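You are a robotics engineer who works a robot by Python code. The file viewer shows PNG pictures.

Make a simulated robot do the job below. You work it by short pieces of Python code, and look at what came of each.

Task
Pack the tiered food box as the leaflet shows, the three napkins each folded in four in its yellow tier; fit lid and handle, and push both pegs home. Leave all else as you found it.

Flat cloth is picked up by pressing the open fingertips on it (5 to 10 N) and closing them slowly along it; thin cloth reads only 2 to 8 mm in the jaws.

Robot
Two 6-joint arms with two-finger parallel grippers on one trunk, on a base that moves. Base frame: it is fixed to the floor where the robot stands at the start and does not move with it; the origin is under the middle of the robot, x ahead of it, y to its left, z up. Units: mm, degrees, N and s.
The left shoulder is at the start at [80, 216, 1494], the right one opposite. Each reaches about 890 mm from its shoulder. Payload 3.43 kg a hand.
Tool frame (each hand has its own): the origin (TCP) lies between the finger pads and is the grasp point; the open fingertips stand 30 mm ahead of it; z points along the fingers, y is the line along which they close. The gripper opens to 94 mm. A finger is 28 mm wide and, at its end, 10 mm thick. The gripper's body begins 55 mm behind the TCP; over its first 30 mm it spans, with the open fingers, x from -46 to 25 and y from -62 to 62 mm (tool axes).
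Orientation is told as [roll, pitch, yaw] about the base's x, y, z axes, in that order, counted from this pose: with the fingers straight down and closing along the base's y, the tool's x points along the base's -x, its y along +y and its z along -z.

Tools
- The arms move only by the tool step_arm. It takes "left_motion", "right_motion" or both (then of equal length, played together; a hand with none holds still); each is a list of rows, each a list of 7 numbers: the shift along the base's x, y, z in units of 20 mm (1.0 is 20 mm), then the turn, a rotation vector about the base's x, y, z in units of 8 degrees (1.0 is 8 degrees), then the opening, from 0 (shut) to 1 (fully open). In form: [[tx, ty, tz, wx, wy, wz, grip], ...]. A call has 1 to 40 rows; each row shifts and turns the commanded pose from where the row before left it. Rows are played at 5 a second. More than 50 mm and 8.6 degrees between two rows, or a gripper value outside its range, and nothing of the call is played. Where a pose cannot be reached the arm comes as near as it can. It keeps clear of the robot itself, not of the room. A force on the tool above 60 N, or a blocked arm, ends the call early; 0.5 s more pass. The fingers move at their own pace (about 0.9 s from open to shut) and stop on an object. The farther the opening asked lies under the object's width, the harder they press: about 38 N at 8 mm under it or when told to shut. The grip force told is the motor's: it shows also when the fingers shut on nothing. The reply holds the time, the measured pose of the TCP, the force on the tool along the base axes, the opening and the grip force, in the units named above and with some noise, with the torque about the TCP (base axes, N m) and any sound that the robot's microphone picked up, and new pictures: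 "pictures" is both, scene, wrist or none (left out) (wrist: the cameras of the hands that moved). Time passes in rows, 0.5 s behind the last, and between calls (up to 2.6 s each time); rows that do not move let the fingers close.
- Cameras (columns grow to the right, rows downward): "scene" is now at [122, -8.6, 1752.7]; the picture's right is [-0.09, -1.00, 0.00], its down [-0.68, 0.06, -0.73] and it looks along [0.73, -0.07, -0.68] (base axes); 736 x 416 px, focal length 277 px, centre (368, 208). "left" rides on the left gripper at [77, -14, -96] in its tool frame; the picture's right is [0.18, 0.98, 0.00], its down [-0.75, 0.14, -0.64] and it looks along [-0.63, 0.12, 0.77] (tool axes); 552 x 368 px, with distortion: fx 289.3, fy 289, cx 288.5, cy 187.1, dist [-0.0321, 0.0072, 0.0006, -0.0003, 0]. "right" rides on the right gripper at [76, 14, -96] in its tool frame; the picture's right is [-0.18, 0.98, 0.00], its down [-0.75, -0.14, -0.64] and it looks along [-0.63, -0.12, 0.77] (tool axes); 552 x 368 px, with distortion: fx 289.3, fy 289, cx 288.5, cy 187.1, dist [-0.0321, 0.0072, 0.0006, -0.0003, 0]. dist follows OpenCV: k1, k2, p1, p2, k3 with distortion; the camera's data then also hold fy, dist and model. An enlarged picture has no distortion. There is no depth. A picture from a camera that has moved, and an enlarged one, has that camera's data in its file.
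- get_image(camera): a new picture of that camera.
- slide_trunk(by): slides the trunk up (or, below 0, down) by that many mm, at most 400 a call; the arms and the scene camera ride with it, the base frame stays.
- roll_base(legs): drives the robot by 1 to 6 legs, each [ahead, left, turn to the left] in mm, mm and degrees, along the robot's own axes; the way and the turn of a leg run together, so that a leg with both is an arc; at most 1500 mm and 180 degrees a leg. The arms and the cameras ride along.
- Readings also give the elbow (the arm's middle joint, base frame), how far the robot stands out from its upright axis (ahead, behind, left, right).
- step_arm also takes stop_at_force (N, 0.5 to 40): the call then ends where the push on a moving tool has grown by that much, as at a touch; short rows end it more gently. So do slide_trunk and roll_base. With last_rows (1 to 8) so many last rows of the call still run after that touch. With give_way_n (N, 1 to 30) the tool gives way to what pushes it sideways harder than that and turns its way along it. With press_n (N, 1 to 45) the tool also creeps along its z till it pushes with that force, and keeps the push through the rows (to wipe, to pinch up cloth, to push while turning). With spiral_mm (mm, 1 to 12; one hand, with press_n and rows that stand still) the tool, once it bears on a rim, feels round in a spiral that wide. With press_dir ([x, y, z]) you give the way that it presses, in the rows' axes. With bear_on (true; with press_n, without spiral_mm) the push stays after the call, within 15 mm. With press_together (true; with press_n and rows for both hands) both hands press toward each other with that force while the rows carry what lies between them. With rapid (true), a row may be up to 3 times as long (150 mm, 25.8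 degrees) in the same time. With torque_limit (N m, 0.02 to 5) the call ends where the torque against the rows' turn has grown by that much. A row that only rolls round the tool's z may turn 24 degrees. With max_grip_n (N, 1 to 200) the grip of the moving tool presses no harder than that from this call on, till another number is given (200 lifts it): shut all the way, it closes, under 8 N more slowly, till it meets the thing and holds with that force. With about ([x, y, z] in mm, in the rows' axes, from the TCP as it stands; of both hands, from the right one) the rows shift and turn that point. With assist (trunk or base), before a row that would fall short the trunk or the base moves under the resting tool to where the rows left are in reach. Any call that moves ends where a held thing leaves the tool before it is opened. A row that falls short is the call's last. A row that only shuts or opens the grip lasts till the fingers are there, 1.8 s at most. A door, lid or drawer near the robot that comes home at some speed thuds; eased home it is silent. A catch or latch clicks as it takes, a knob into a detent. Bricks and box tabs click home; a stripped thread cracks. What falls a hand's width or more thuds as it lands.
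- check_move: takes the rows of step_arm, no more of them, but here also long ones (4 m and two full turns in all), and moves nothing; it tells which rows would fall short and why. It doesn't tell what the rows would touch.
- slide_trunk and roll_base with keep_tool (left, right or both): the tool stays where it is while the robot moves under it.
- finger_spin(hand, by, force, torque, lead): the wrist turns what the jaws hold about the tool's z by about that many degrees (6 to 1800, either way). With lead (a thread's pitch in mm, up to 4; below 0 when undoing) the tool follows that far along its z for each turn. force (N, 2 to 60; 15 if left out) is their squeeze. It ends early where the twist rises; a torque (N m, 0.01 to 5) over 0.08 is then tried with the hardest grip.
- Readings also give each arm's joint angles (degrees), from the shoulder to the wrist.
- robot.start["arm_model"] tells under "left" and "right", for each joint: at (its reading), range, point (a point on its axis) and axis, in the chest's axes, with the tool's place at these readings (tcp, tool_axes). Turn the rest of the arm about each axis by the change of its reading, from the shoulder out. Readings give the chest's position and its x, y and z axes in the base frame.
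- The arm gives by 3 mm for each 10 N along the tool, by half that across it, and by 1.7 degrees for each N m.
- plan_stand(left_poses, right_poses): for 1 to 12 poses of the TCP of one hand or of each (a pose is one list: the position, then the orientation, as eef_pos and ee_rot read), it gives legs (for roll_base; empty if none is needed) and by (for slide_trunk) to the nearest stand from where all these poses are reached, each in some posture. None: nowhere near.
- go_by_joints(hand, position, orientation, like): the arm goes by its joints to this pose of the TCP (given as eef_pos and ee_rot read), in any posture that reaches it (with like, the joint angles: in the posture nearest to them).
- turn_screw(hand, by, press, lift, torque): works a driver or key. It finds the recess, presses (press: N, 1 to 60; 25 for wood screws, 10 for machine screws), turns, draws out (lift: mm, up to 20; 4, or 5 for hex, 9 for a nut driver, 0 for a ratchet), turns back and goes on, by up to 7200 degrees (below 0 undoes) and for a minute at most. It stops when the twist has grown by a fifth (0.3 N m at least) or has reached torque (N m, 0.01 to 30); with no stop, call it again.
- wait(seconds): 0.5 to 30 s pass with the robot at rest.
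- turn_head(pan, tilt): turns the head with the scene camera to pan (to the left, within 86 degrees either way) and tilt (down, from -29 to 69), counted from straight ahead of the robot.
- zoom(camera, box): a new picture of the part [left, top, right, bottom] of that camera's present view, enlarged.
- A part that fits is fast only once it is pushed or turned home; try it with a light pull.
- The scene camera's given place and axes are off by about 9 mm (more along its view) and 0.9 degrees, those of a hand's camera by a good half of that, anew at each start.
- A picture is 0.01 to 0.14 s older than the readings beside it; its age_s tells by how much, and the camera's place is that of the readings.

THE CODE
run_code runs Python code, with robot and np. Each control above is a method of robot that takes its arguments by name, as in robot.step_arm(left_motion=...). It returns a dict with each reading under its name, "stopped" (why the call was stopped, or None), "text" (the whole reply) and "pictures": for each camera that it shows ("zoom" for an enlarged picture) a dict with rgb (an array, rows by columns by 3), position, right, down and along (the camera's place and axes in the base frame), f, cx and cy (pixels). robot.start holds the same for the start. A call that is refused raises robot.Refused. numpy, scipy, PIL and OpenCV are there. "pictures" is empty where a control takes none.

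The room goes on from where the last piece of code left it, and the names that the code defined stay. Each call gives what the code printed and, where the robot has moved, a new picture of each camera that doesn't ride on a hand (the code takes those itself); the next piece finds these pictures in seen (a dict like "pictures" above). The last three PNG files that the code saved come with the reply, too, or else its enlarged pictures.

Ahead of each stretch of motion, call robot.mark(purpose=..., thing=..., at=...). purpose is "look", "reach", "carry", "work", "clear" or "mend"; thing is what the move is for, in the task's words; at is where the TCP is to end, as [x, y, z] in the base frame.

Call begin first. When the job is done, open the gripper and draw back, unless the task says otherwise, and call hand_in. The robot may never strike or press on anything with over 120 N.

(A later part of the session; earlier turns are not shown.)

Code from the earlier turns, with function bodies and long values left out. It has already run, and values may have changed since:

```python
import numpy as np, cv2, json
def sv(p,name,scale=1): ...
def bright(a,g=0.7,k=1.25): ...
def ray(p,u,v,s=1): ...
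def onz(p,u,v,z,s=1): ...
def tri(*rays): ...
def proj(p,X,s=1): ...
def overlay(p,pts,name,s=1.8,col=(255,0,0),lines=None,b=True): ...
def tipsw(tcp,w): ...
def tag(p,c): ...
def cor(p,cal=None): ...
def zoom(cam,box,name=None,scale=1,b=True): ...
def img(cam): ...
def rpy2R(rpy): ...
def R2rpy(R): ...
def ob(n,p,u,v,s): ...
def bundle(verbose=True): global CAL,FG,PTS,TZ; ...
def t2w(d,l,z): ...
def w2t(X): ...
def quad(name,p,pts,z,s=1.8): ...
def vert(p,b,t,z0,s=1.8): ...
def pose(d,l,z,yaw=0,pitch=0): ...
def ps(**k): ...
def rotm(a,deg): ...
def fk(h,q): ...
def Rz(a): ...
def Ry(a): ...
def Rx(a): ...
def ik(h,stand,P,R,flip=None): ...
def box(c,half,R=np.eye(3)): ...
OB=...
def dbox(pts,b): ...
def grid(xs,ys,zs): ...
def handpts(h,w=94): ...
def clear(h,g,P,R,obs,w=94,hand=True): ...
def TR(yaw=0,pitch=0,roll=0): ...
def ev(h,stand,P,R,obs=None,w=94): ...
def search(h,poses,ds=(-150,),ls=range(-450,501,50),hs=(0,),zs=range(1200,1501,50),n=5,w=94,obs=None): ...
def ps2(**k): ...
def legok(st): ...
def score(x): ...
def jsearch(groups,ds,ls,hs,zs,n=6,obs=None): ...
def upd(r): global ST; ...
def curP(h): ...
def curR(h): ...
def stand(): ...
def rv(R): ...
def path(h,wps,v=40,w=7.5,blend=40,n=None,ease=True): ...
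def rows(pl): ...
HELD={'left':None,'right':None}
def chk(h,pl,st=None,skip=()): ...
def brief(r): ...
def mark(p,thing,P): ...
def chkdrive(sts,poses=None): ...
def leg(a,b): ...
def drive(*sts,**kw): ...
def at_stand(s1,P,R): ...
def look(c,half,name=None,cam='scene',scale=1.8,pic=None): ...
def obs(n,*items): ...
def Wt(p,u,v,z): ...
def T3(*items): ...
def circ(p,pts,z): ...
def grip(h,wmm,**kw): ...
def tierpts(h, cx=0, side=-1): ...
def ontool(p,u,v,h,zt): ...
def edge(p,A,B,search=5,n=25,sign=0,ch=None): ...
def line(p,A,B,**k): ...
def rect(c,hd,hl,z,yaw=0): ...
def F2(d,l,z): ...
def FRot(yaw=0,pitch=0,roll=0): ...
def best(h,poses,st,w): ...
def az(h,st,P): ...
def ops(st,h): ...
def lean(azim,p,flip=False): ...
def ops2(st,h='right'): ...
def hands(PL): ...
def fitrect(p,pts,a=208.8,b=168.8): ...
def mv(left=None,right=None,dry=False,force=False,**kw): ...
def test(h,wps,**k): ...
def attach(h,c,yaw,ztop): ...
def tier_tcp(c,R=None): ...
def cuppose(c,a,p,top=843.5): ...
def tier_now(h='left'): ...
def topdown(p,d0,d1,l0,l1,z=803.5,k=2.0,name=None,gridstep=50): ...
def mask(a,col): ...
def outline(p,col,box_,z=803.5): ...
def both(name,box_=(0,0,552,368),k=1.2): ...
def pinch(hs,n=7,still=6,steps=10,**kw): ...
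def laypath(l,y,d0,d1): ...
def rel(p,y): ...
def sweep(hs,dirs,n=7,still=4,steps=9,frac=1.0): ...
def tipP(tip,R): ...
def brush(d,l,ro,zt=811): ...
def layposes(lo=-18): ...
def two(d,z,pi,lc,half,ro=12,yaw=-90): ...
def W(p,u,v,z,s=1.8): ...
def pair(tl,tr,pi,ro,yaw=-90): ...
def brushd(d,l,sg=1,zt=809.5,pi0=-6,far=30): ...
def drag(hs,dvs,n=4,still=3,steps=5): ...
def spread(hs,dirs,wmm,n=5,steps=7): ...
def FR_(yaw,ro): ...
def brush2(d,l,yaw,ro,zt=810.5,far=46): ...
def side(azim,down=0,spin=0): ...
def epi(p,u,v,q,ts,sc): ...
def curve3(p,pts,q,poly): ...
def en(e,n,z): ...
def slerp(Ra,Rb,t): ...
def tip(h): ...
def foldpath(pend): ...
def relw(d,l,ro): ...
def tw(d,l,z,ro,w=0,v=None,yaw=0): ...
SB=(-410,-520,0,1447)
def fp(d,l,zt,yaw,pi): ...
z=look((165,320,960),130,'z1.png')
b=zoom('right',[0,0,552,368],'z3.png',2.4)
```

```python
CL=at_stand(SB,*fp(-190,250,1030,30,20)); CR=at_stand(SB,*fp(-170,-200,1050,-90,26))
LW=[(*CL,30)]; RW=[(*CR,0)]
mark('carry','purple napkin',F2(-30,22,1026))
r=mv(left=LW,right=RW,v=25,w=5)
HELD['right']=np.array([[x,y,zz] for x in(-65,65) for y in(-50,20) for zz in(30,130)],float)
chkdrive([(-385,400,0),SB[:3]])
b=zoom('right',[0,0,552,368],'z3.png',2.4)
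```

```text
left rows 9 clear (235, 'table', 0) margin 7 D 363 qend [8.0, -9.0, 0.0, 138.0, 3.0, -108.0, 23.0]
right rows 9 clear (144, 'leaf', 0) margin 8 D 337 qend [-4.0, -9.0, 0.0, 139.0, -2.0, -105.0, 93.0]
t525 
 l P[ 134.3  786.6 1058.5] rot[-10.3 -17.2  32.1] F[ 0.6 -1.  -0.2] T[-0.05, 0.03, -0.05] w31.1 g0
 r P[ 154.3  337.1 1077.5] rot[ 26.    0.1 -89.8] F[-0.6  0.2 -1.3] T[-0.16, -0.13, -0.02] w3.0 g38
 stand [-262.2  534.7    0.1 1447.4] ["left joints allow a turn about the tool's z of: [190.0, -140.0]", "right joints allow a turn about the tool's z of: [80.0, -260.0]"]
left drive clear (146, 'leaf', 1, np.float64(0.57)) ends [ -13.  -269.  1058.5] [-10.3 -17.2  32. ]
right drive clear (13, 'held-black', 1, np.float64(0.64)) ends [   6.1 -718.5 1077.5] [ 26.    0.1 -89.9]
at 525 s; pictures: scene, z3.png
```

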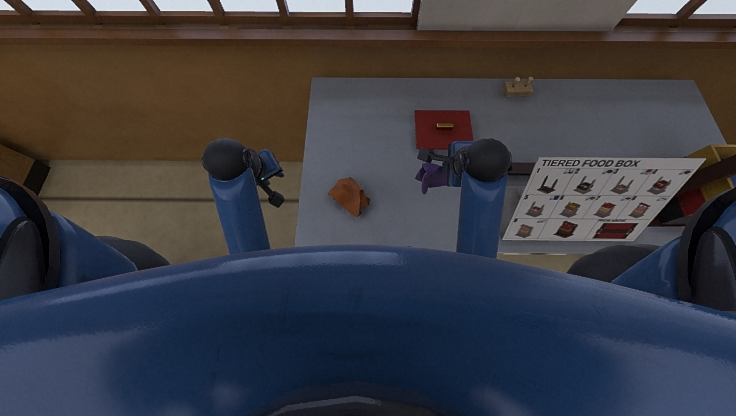

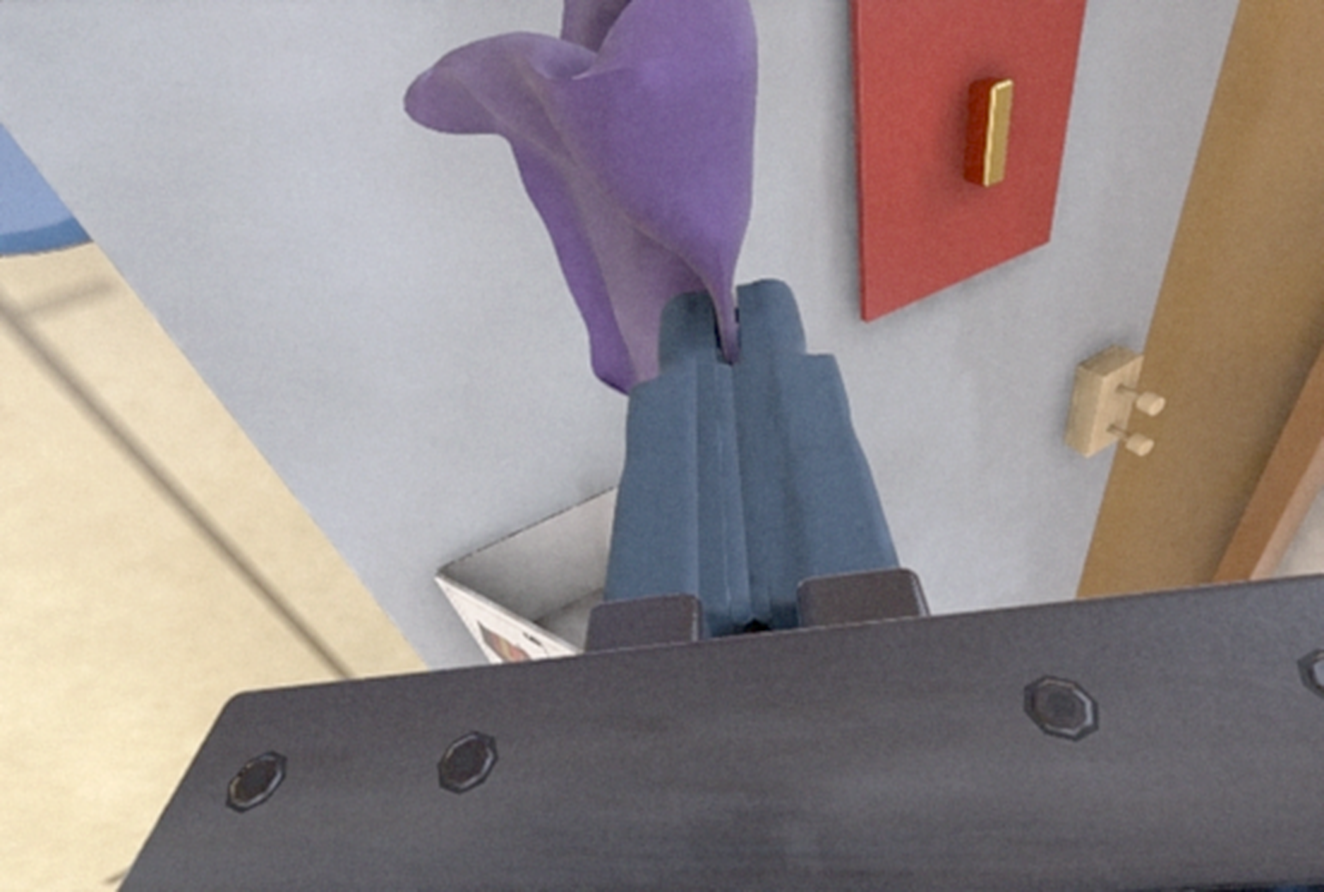

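```python
HELD['right']=None
r=drive((-392,400,0),SB[:3])
z=look(F2(0,0,1000),170,'z1.png')
b=zoom('right',[0,0,552,368],'z3.png',2.4)
```

```text
t533 
 l P[ -13.  -261.5 1058.5] rot[-10.3 -17.2  33.4] F[-2.1  0.1 -0.3] T[-0.08, -0.28, -0.23] w31.1 g0
 r P[  18.5 -710.1 1078. ] rot[ 26.    0.  -88.5] F[-0.3 -0.3 -0.1] T[-0.08, -0.0, 0.25] w3.0 g38
 stand [-403.3 -521.9    1.4 1447.3]
at 533 s; pictures: scene, z1.png, z3.png
```

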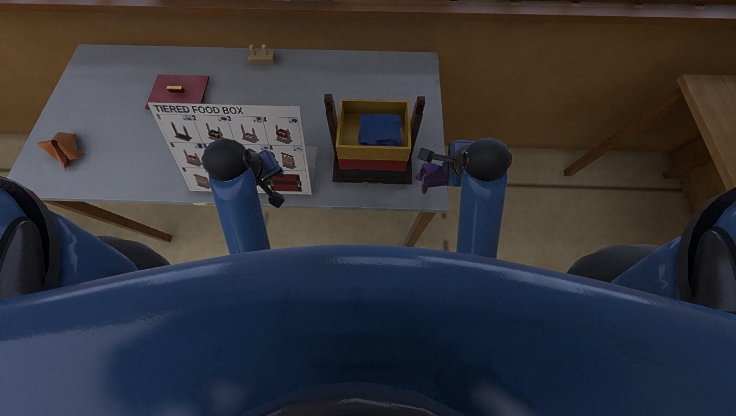

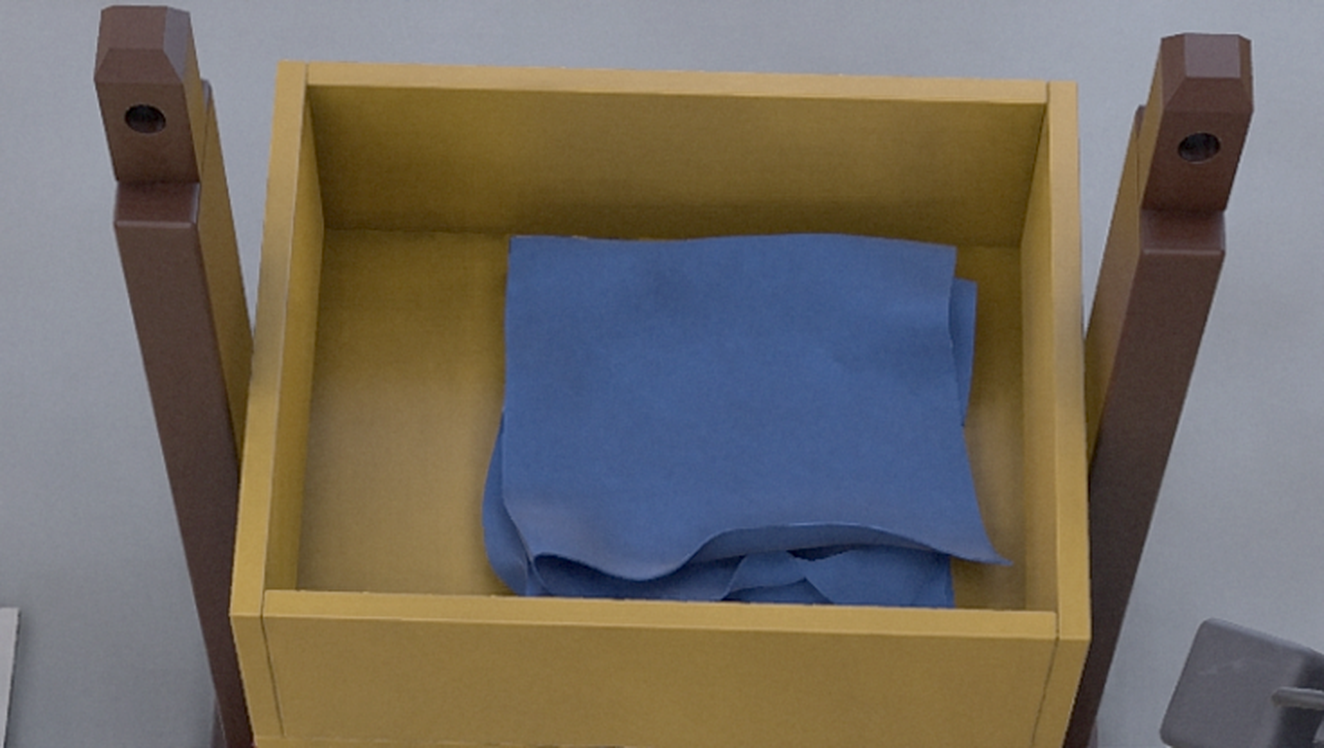

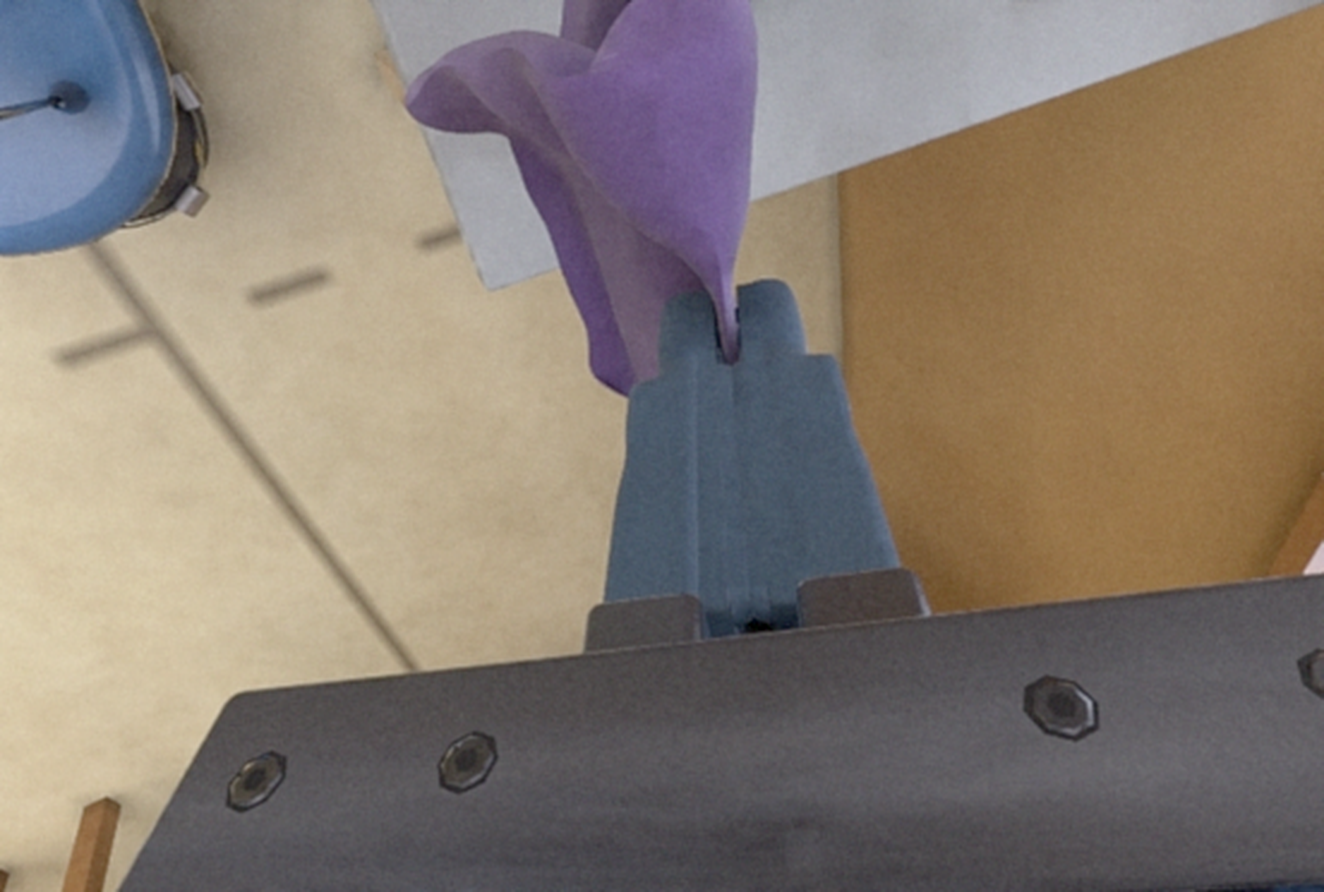

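```python
for uv in [(277,61),(1077,82),(1090,638),(231,614)]: print(Wt(z,*uv,1014.5)-F2(0,0,0))
OB2=('black',)
lo=22
RW=[(*fp(-130,-30,1095,-90,30),0),(*fp(-20,lo,1120,-90,28),0),(*fp(150,lo,1120,-90,22),0),(*fp(152,lo,1072,-90,24),0,14)]
PL=mv(right=RW,dry=True,v=25,skip=OB2)
RW2=[(*fp(100,lo,1056,-90,24),0),(*fp(40,lo,1042,-90,24),0),(*fp(-10,lo,1024,-90,24),0),(*fp(-30,lo,996,-90,24),0)]
for x in RW2: print(ev('right',stand(),x[0],x[1],{k:v for k,v in OB.items() if k!='black'},w=20))
```

```text
[  83.5  104.7 1014.5]
[  85.  -104.6 1014.5]
[ -83.2 -105.8 1014.5]
[ -84.8  103.1 1014.5]
right rows 23 clear (77, 'tenL', 14) margin 4 D 632 qend [-22.0, 49.0, 0.0, 57.0, -9.0, -84.0, 112.0]
every row is in reach
{'q': [-24.0, 39.0, 0.0, 73.0, -10.0, -90.0, 113.0], 'm': 25, 'c': 56, 'k': 'tenL', 'D': 591}
{'q': [-27.0, 29.0, 0.0, 87.0, -11.0, -95.0, 115.0], 'm': 20, 'c': 25, 'k': 'tenL', 'D': 545}
{'q': [-29.0, 22.0, 0.0, 96.0, -12.0, -97.0, 117.0], 'm': 18, 'c': 26, 'k': 'tenL', 'D': 511}
{'q': [-31.0, 18.0, 0.0, 97.0, -12.0, -94.0, 119.0], 'm': 21, 'c': 35, 'k': 'tenL', 'D': 508}
at 533 s; pictures: scene
```

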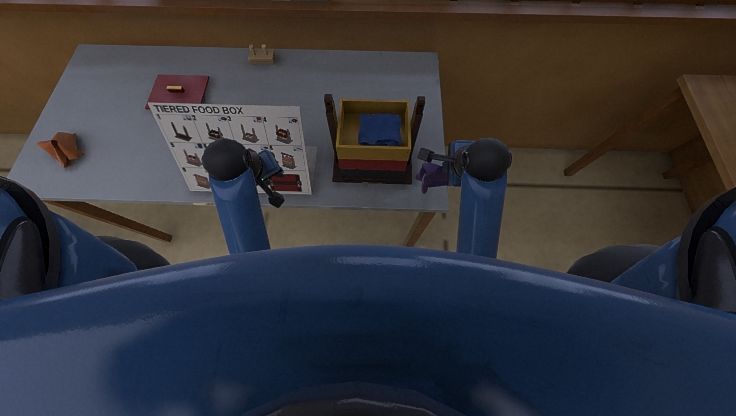

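```python
mark('carry','purple napkin',fp(-30,lo,996,-90,24)[0])
r=mv(right=RW+[(*fp(118,lo,1060,-90,24),0,12)],v=25,skip=OB2,quiet=True)
b=zoom('right',[0,0,552,368],'z3.png',2.4)
z=look(F2(40,0,1020),170,'z1.png')
```

```text
t539 
 l P[ -12.7 -262.4 1058.7] rot[-10.3 -17.2  33.4] F[-0.4  0.6 -0.7] T[-0.22, -0.02, -0.26] w31.1 g0
 r P[ 294.6 -496.7 1087.7] rot[ 23.9   0.1 -89.5] F[ 0.7 -0.1  0.2] T[-0.18, 0.11, 0.19] w3.0 g38
 stand [-402.9 -523.2    1.4 1447.4] ["right joints allow a turn about the tool's z of: [60.0, -280.0]"]
at 539 s; pictures: scene, z3.png, z1.png
```

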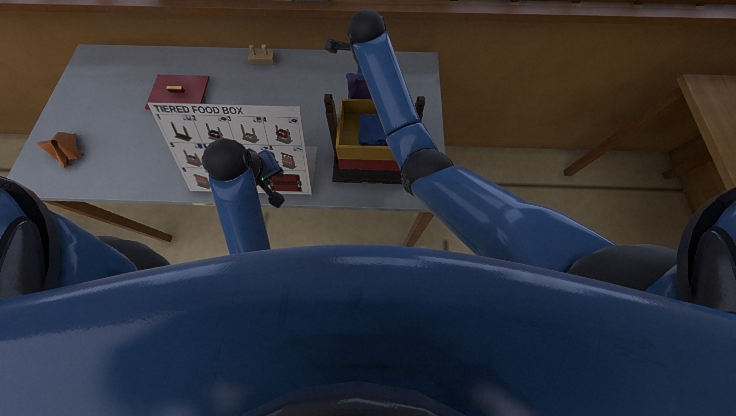

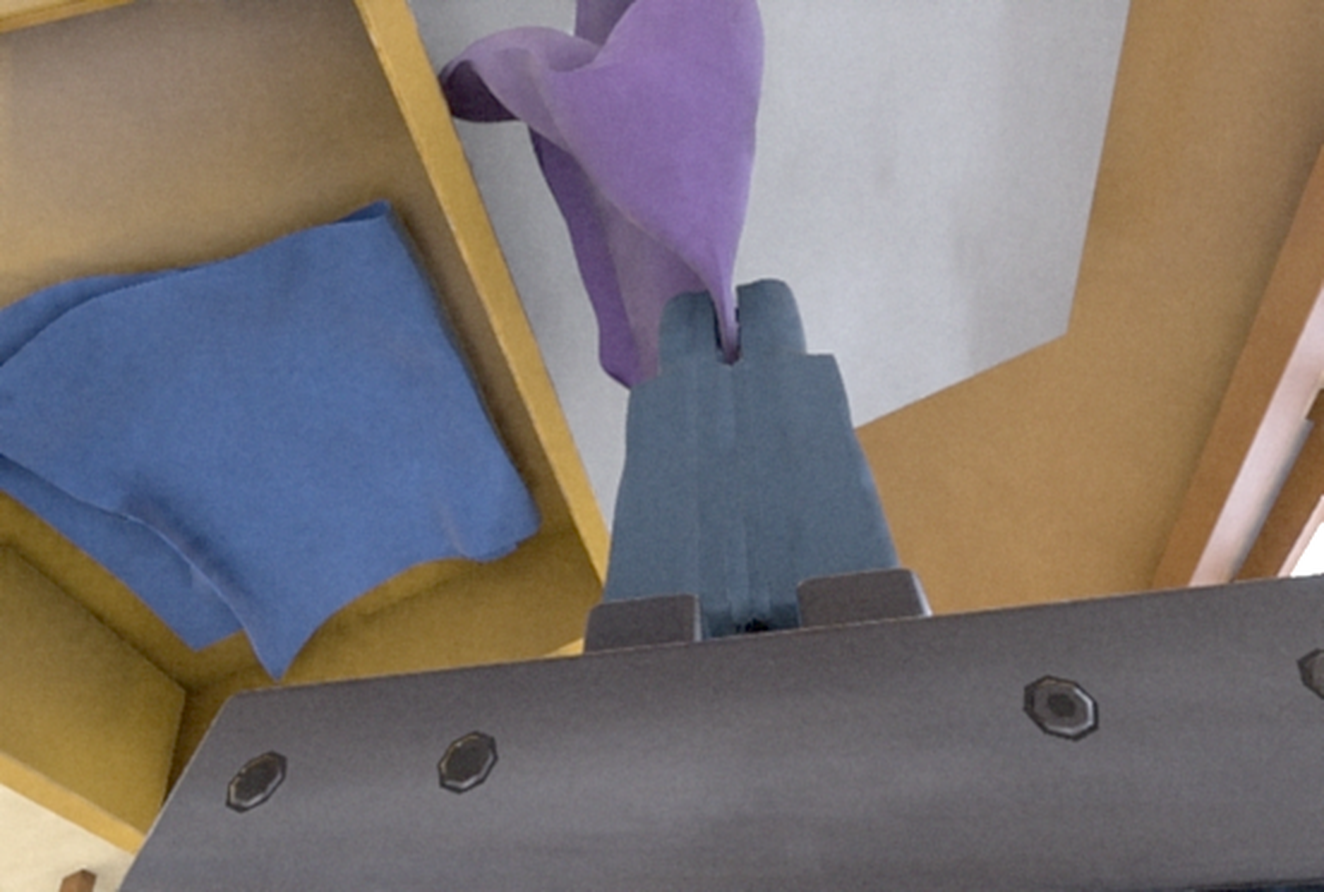

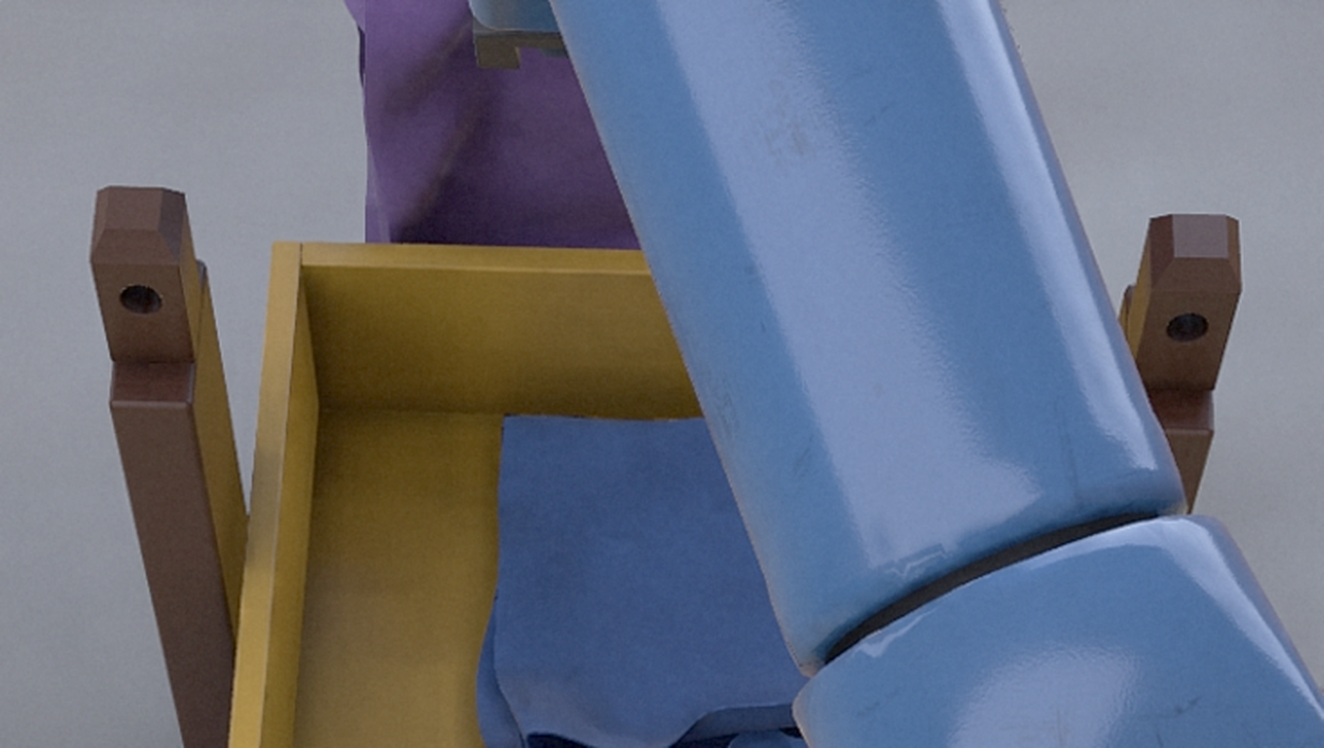

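```python
lo=17
RW2=[(*fp(70,19,1046,-90,24),0),(*fp(25,lo,1034,-90,24),0),(*fp(-12,lo,1018,-90,24),0)]
r=mv(right=RW2,v=12,skip=OB2)
b=zoom('right',[0,0,552,368],'z3.png',2.4)
z=look(F2(20,0,1020),170,'z1.png')
```

```text
right rows 13 clear (17, 'tenL', 10) margin 19 D 606 qend [-29.0, 21.0, 0.0, 96.0, -12.0, -96.0, 117.0]
t542 
 l P[ -12.7 -262.5 1058.7] rot[-10.3 -17.2  33.4] F[-0.3  0.6 -0.8] T[-0.22, -0.01, -0.25] w31.1 g0
 r P[ 163.8 -501.2 1044.6] rot[ 23.8   0.  -90. ] F[-0.6 -0.4  0.4] T[-0.02, -0.14, 0.35] w3.0 g38
 stand [-403.  -523.2    1.4 1447.4] ["right joints allow a turn about the tool's z of: [50.0, -290.0]"]
at 542 s; pictures: scene, z3.png, z1.png
```

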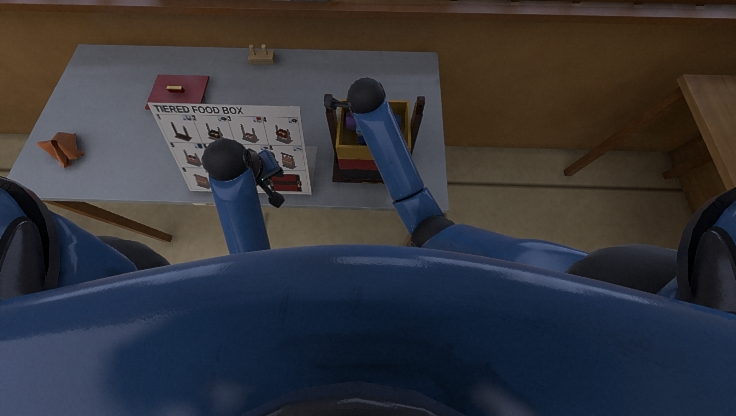

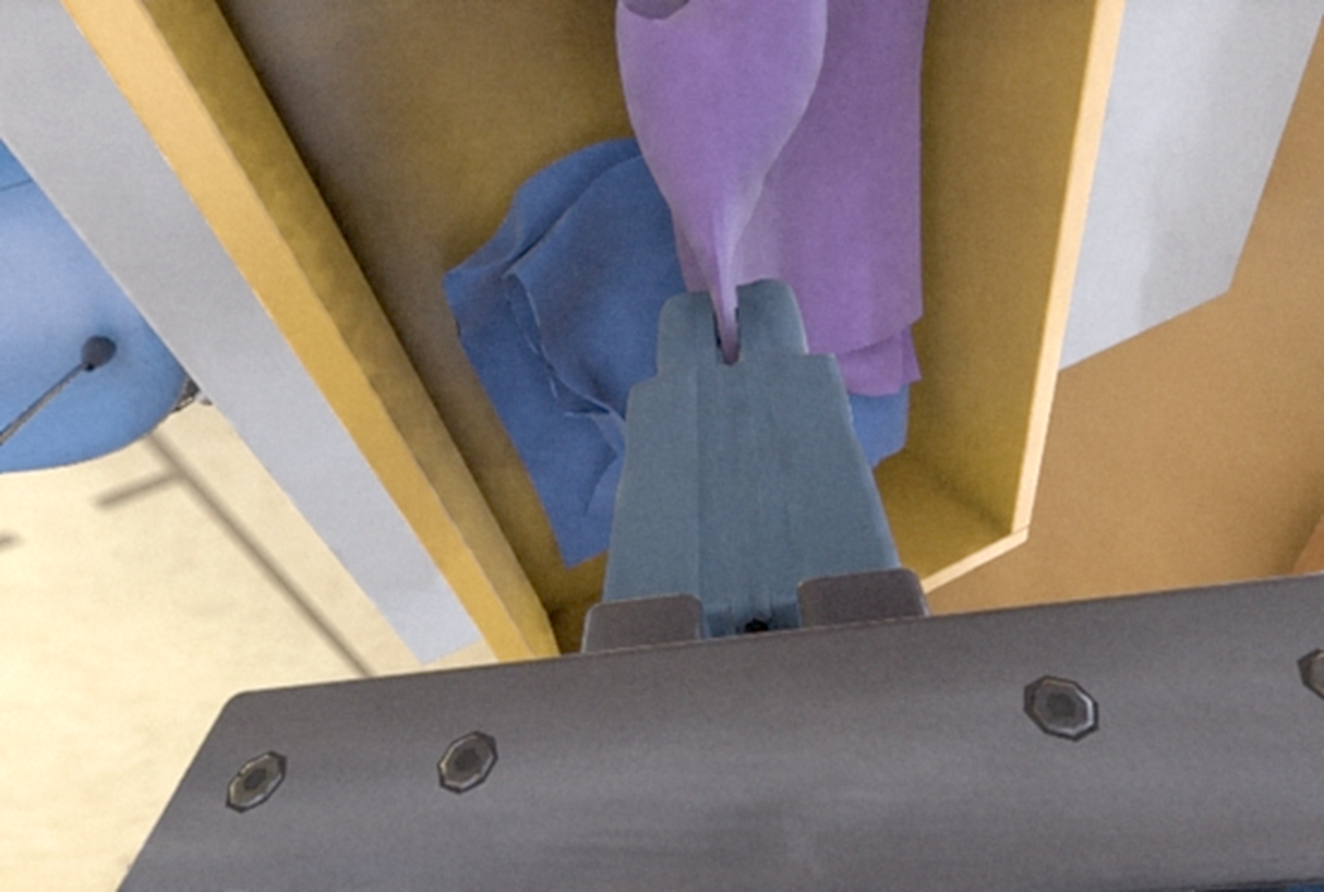

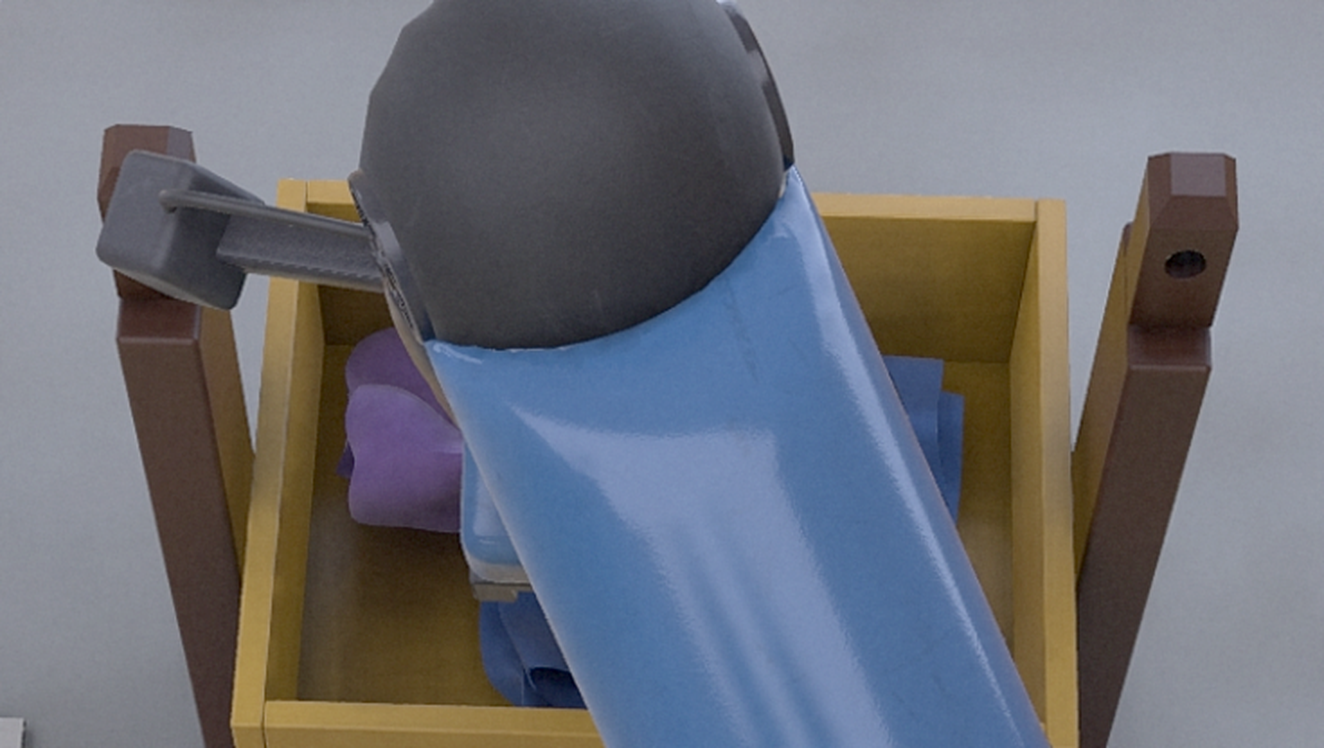

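```python
for uv in [(925,10),(920,150),(920,318),(918,380),(447,272),(567,567),(505,272),(565,413)]:
    print(uv,[ (Wt(b,*uv,zz)-F2(0,0,0))[:2].round(0).tolist() for zz in (962,975,985)])
```

```text
(925, 10) [[76.0, 55.0], [66.0, 58.0], [58.0, 60.0]]
(920, 150) [[76.0, 21.0], [66.0, 26.0], [58.0, 30.0]]
(920, 318) [[78.0, -35.0], [68.0, -25.0], [59.0, -18.0]]
(918, 380) [[78.0, -61.0], [68.0, -49.0], [60.0, -40.0]]
(447, 272) [[-60.0, 32.0], [-60.0, 36.0], [-59.0, 40.0]]
(567, 567) [[-63.0, -74.0], [-63.0, -61.0], [-62.0, -52.0]]
(505, 272) [[-47.0, 27.0], [-48.0, 32.0], [-48.0, 36.0]]
(565, 413) [[-46.0, -17.0], [-47.0, -9.0], [-47.0, -2.0]]
at 542 s; pictures: none, as the robot has not moved
```

```python
RW3=[(*fp(-27,lo,992,-90,22),0,10),(*fp(-29,lo,983,-90,20),0,6)]
r=mv(right=RW3,v=10,skip=OB2,stop_at_force=8)
b=zoom('right',[0,0,552,368],'z1.png',2.4)
RW4=[(*fp(-30,lo,985,-90,19),8,1.2),(*fp(-33,lo,990,-90,17),16,2.5),(*fp(-46,lo,1025,-90,17),18,7),(*fp(-60,lo-10,1075,-90,24),24,16)]
PL=mv(right=RW4,skip=OB2,blend=8,dry=True)
```

```text
right rows 6 clear (24, 'tenL', 1) margin 19 D 522 qend [-29.0, 19.0, 0.0, 93.0, -10.0, -95.0, 118.0]
t544 
 l P[ -12.7 -262.5 1058.7] rot[-10.3 -17.2  33.4] F[-0.4  0.6 -0.9] T[-0.21, -0.04, -0.25] w31.1 g0
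 r P[ 149.3 -501.  1011.5] rot[ 20.3   0.2 -89.6] F[-0.2 -0.9  0.6] T[-0.13, 0.02, 0.19] w3.0 g38
 stand [-402.9 -523.3    1.4 1447.4] ["right joints allow a turn about the tool's z of: [50.0, -290.0]"]
right rows 15 clear (24, 'tenL', 5) margin 6 D 522 qend [-31.0, 18.0, 0.0, 112.0, -13.0, -109.0, 116.0]
every row is in reach
at 544 s; pictures: scene, z1.png
```

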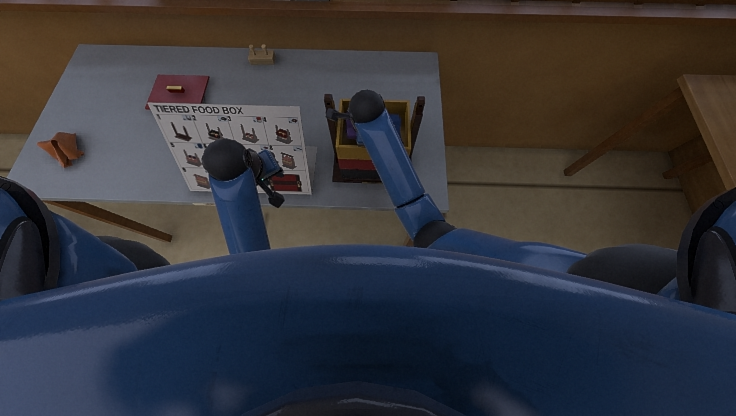

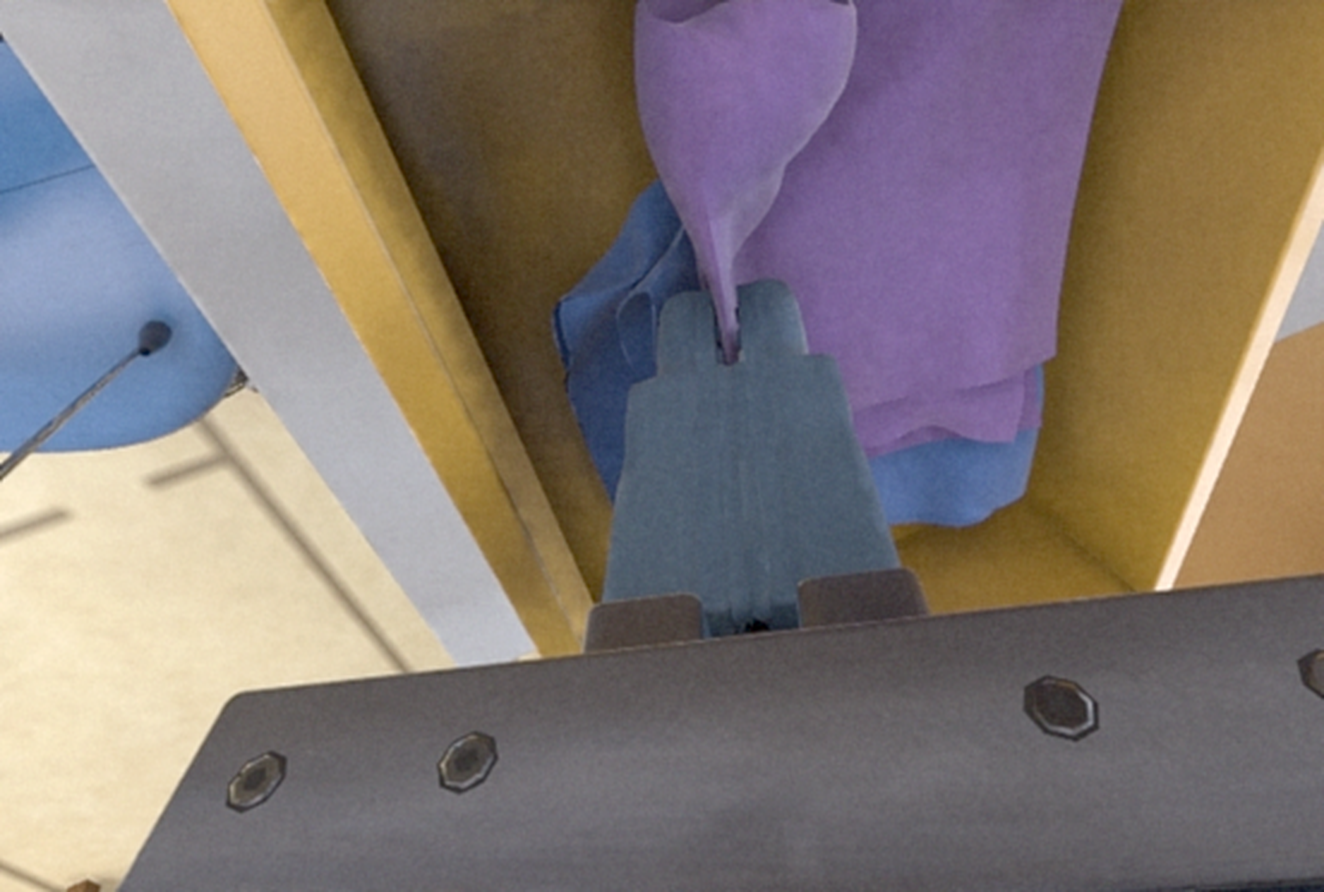

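```python
mark('clear','purple napkin',fp(-170,-170,1060,-60,28)[0])
r=mv(right=RW4,skip=OB2,blend=8,quiet=True)
b=zoom('right',[0,0,552,368],'z1.png',2.4)
z=look(F2(0,0,1000),170,'z2.png')
```

```text
t548 
 l P[ -12.7 -262.4 1058.6] rot[-10.3 -17.2  33.4] F[-0.4  0.6 -0.8] T[-0.22, -0.03, -0.25] w31.1 g0
 r P[ 115.8 -510.5 1101.9] rot[ 24.   -0.2 -89.8] F[ 0.4 -0.3 -2.1] T[-0.14, -0.04, -0.03] w24.4 g0
 stand [-402.9 -523.2    1.4 1447.4] ["right joints allow a turn about the tool's z of: [50.0, -280.0]"]
at 548 s; pictures: scene, z1.png, z2.png
```

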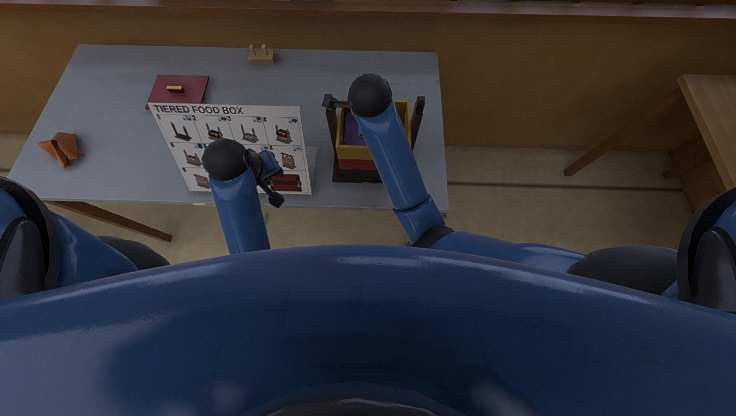

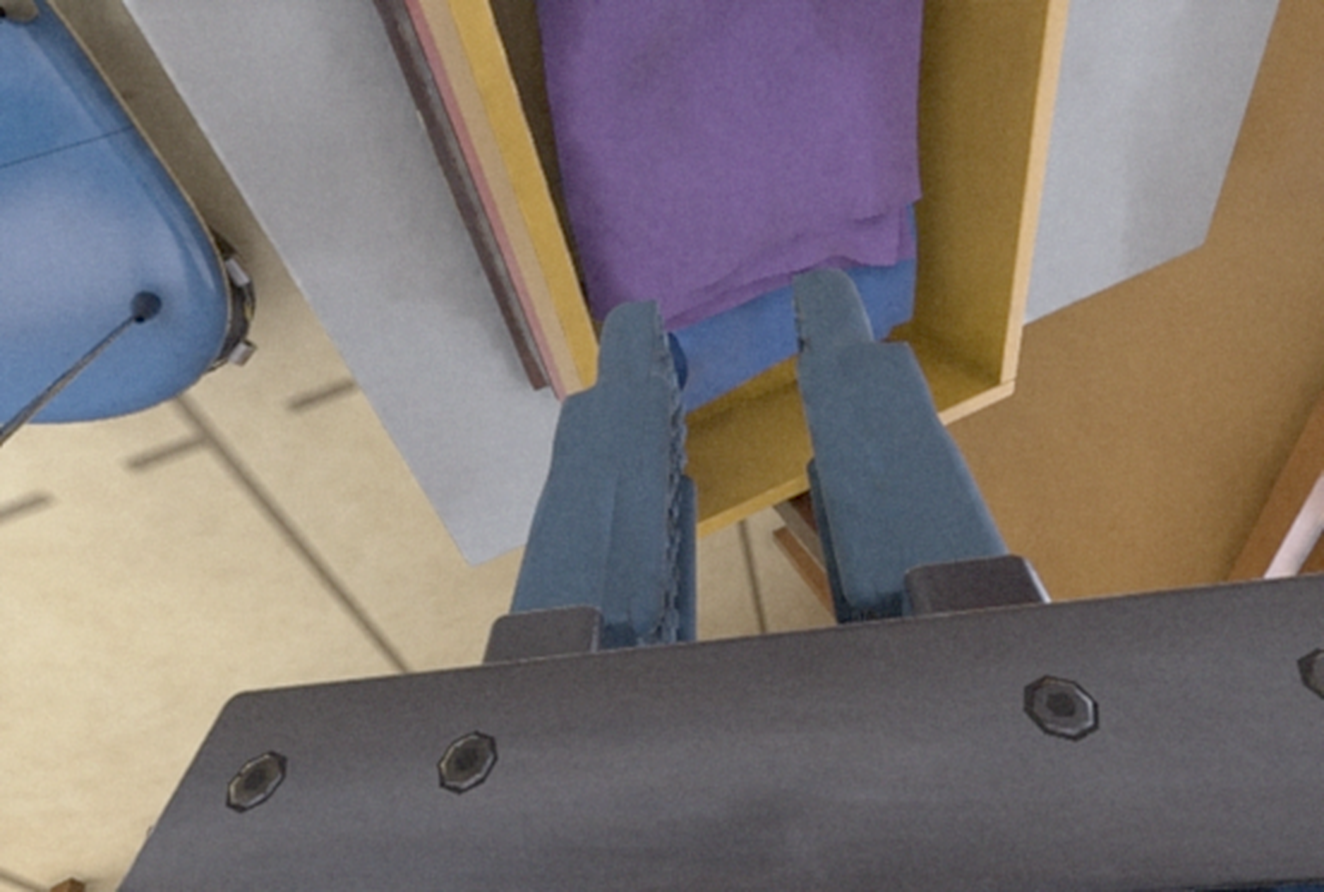

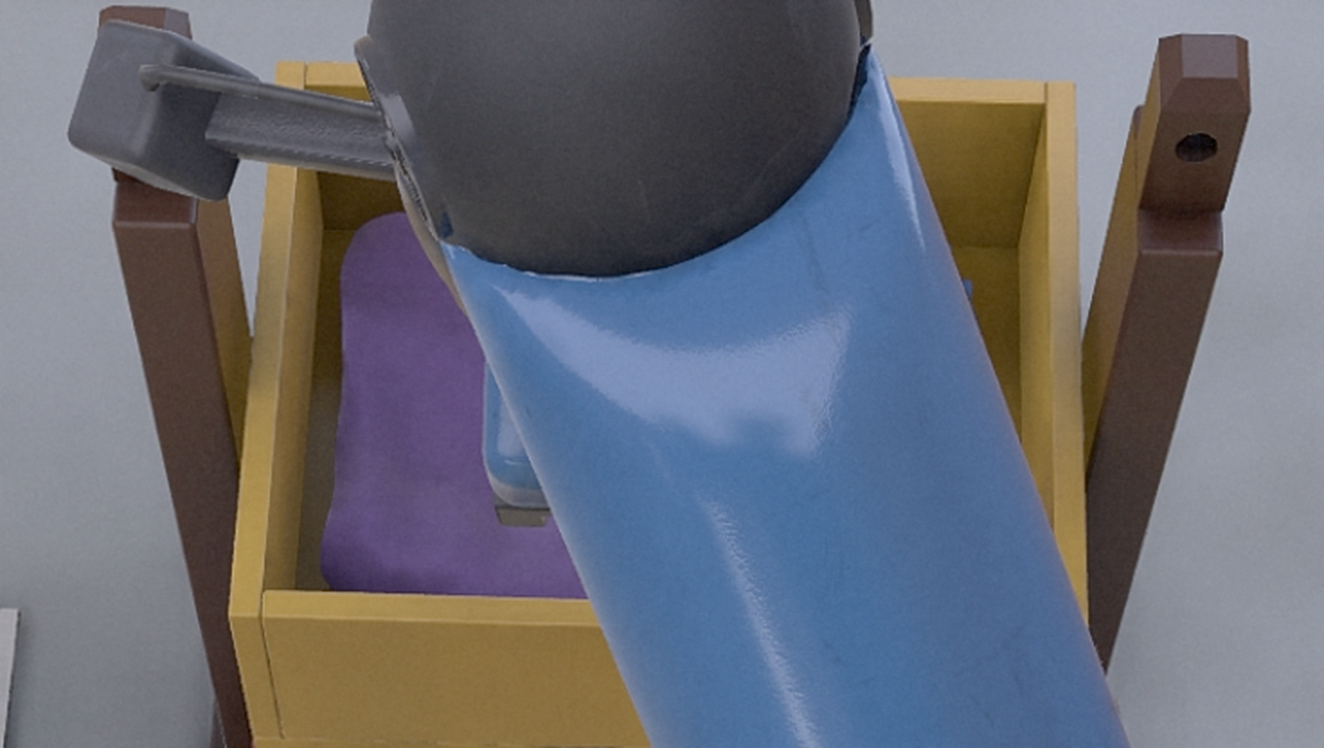

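```python
r=mv(right=[(*fp(-140,-50,1070,-75,28),30),(*fp(-185,-190,1035,-30,20),30)],v=30,skip=OB2)
z=look(F2(0,0,1000),170,'z1.png')
zo=look((180,600,810),150,'z2.png')
```

```text
right rows 11 clear (95, 'tenL', 0) margin 6 D 446 qend [-5.0, -10.0, 0.0, 139.0, -2.0, -109.0, 35.0]
t550 
 l P[ -13.  -262.5 1058.7] rot[-10.3 -17.2  33.4] F[ 0.4  0.2 -0.7] T[-0.17, 0.06, -0.23] w31.1 g0
 r P[  -6.8 -709.5 1063.3] rot[ 10.6 -17.4 -31.5] F[-1.   0.4  1.5] T[-0.28, 0.07, 0.05] w29.6 g0
 stand [-403.2 -523.3    1.4 1447.4] ["right joints allow a turn about the tool's z of: [130.0, -200.0]"]
at 550 s; pictures: scene, z1.png, z2.png
```

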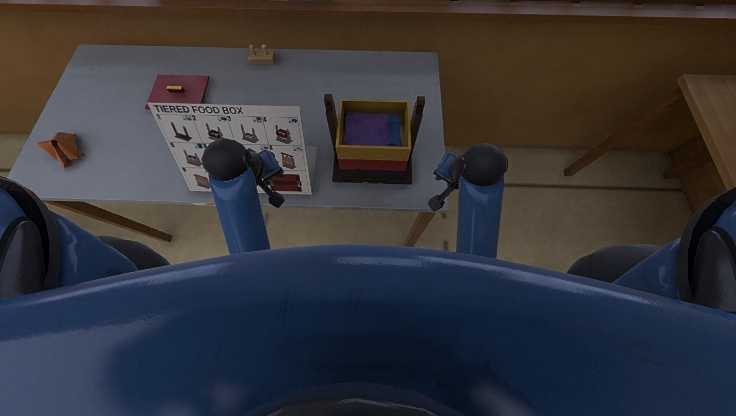

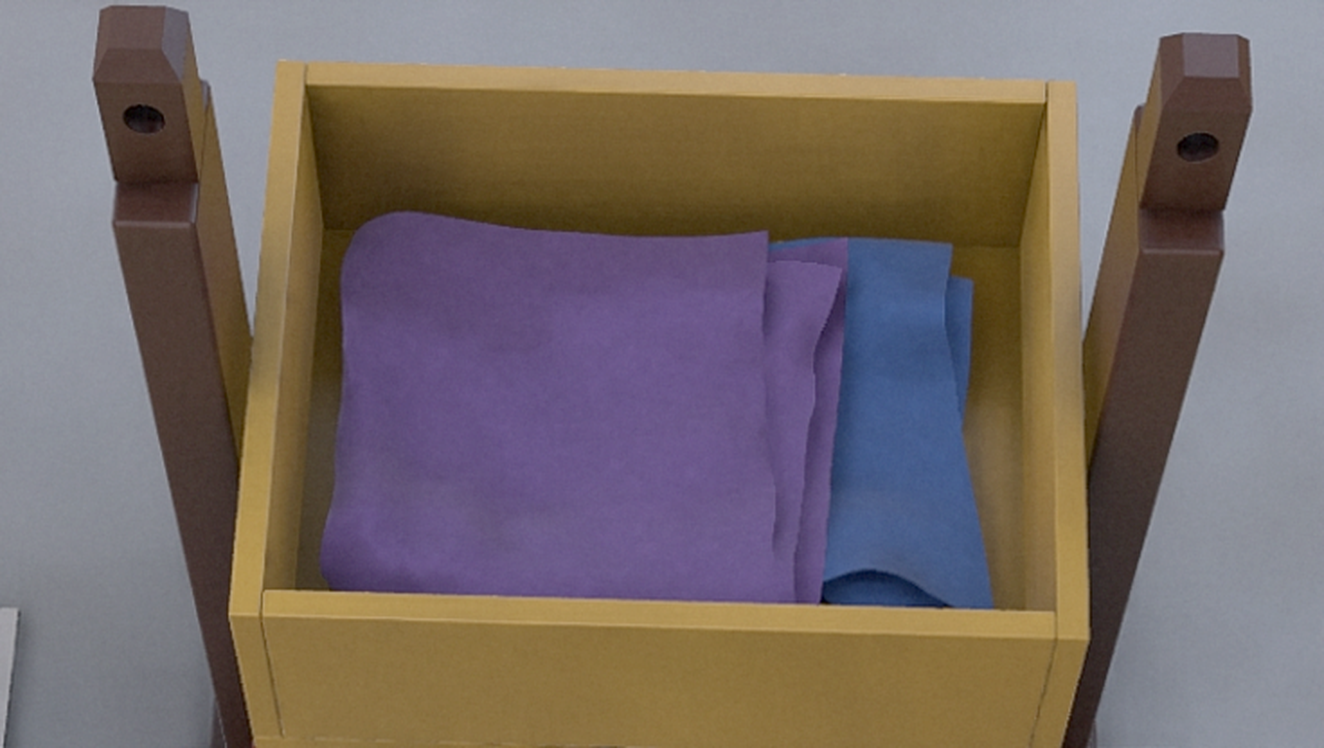

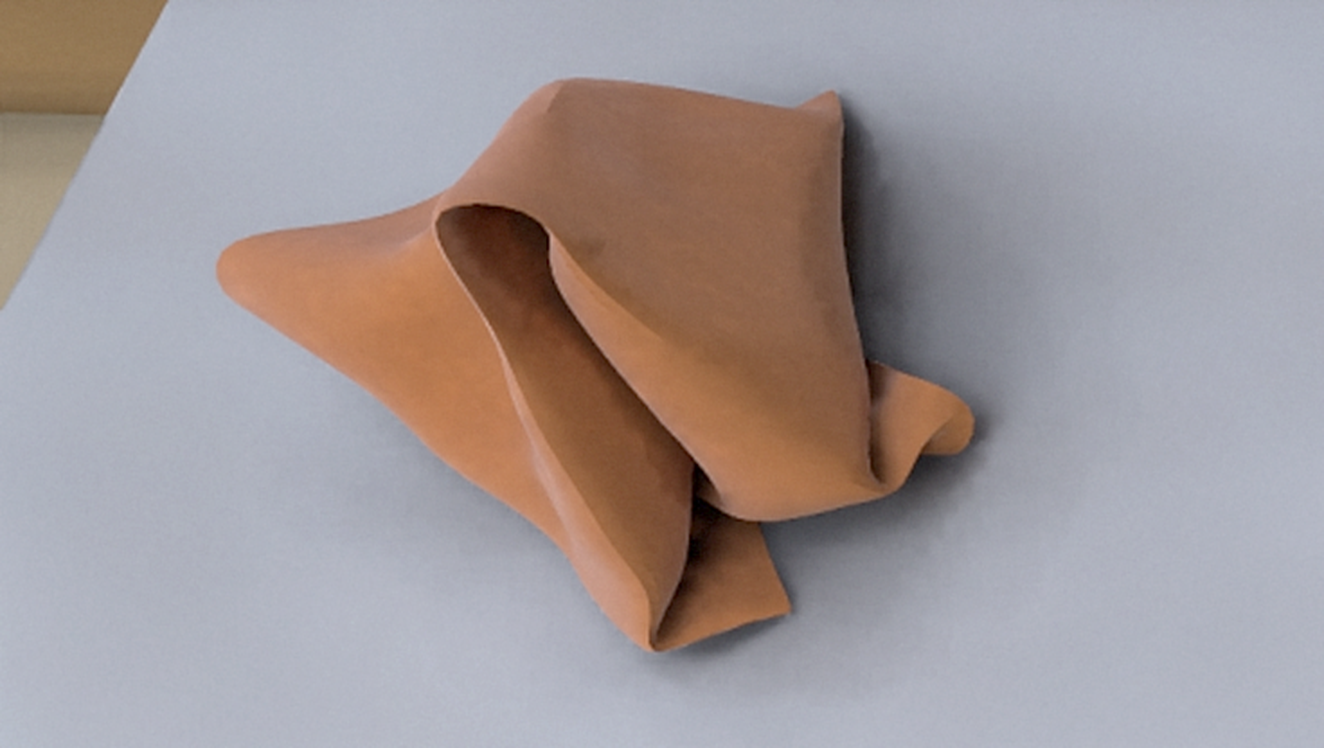

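```python
chkdrive([(-392,400,0),(-262,540,0)])
mark('mend','orange napkin',(134,790,1058))
r=drive((-392,400,0),(-262,540,0))
z=look((180,600,810),150,'z1.png')
_=topdown(z,70,290,500,720,name='z2.png',k=4,z=806)
a,b=both('c1.png')
```

```text
left drive clear (149, 'leaf', 0, np.float64(0.43)) ends [ 134.7  790.9 1058.7] [-10.3 -17.2  32. ]
right drive clear (100, 'black', 0, np.float64(0.29)) ends [ 129.6  344.  1063.3] [ 10.6 -17.4 -32.9]
t558 
 l P[ 144.4  798.3 1058.2] rot[-10.3 -17.1  31.3] F[ 0.   0.1 -0.6] T[-0.12, 0.07, -0.09] w31.1 g0
 r P[ 134.7  351.5 1063.4] rot[ 10.5 -17.4 -33.7] F[-1.  -1.4 -1.6] T[0.09, -0.31, 0.25] w29.6 g0
 stand [-254.7  552.    -0.6 1447.4]
at 558 s; pictures: scene, z1.png, z2.png, c1.png
```

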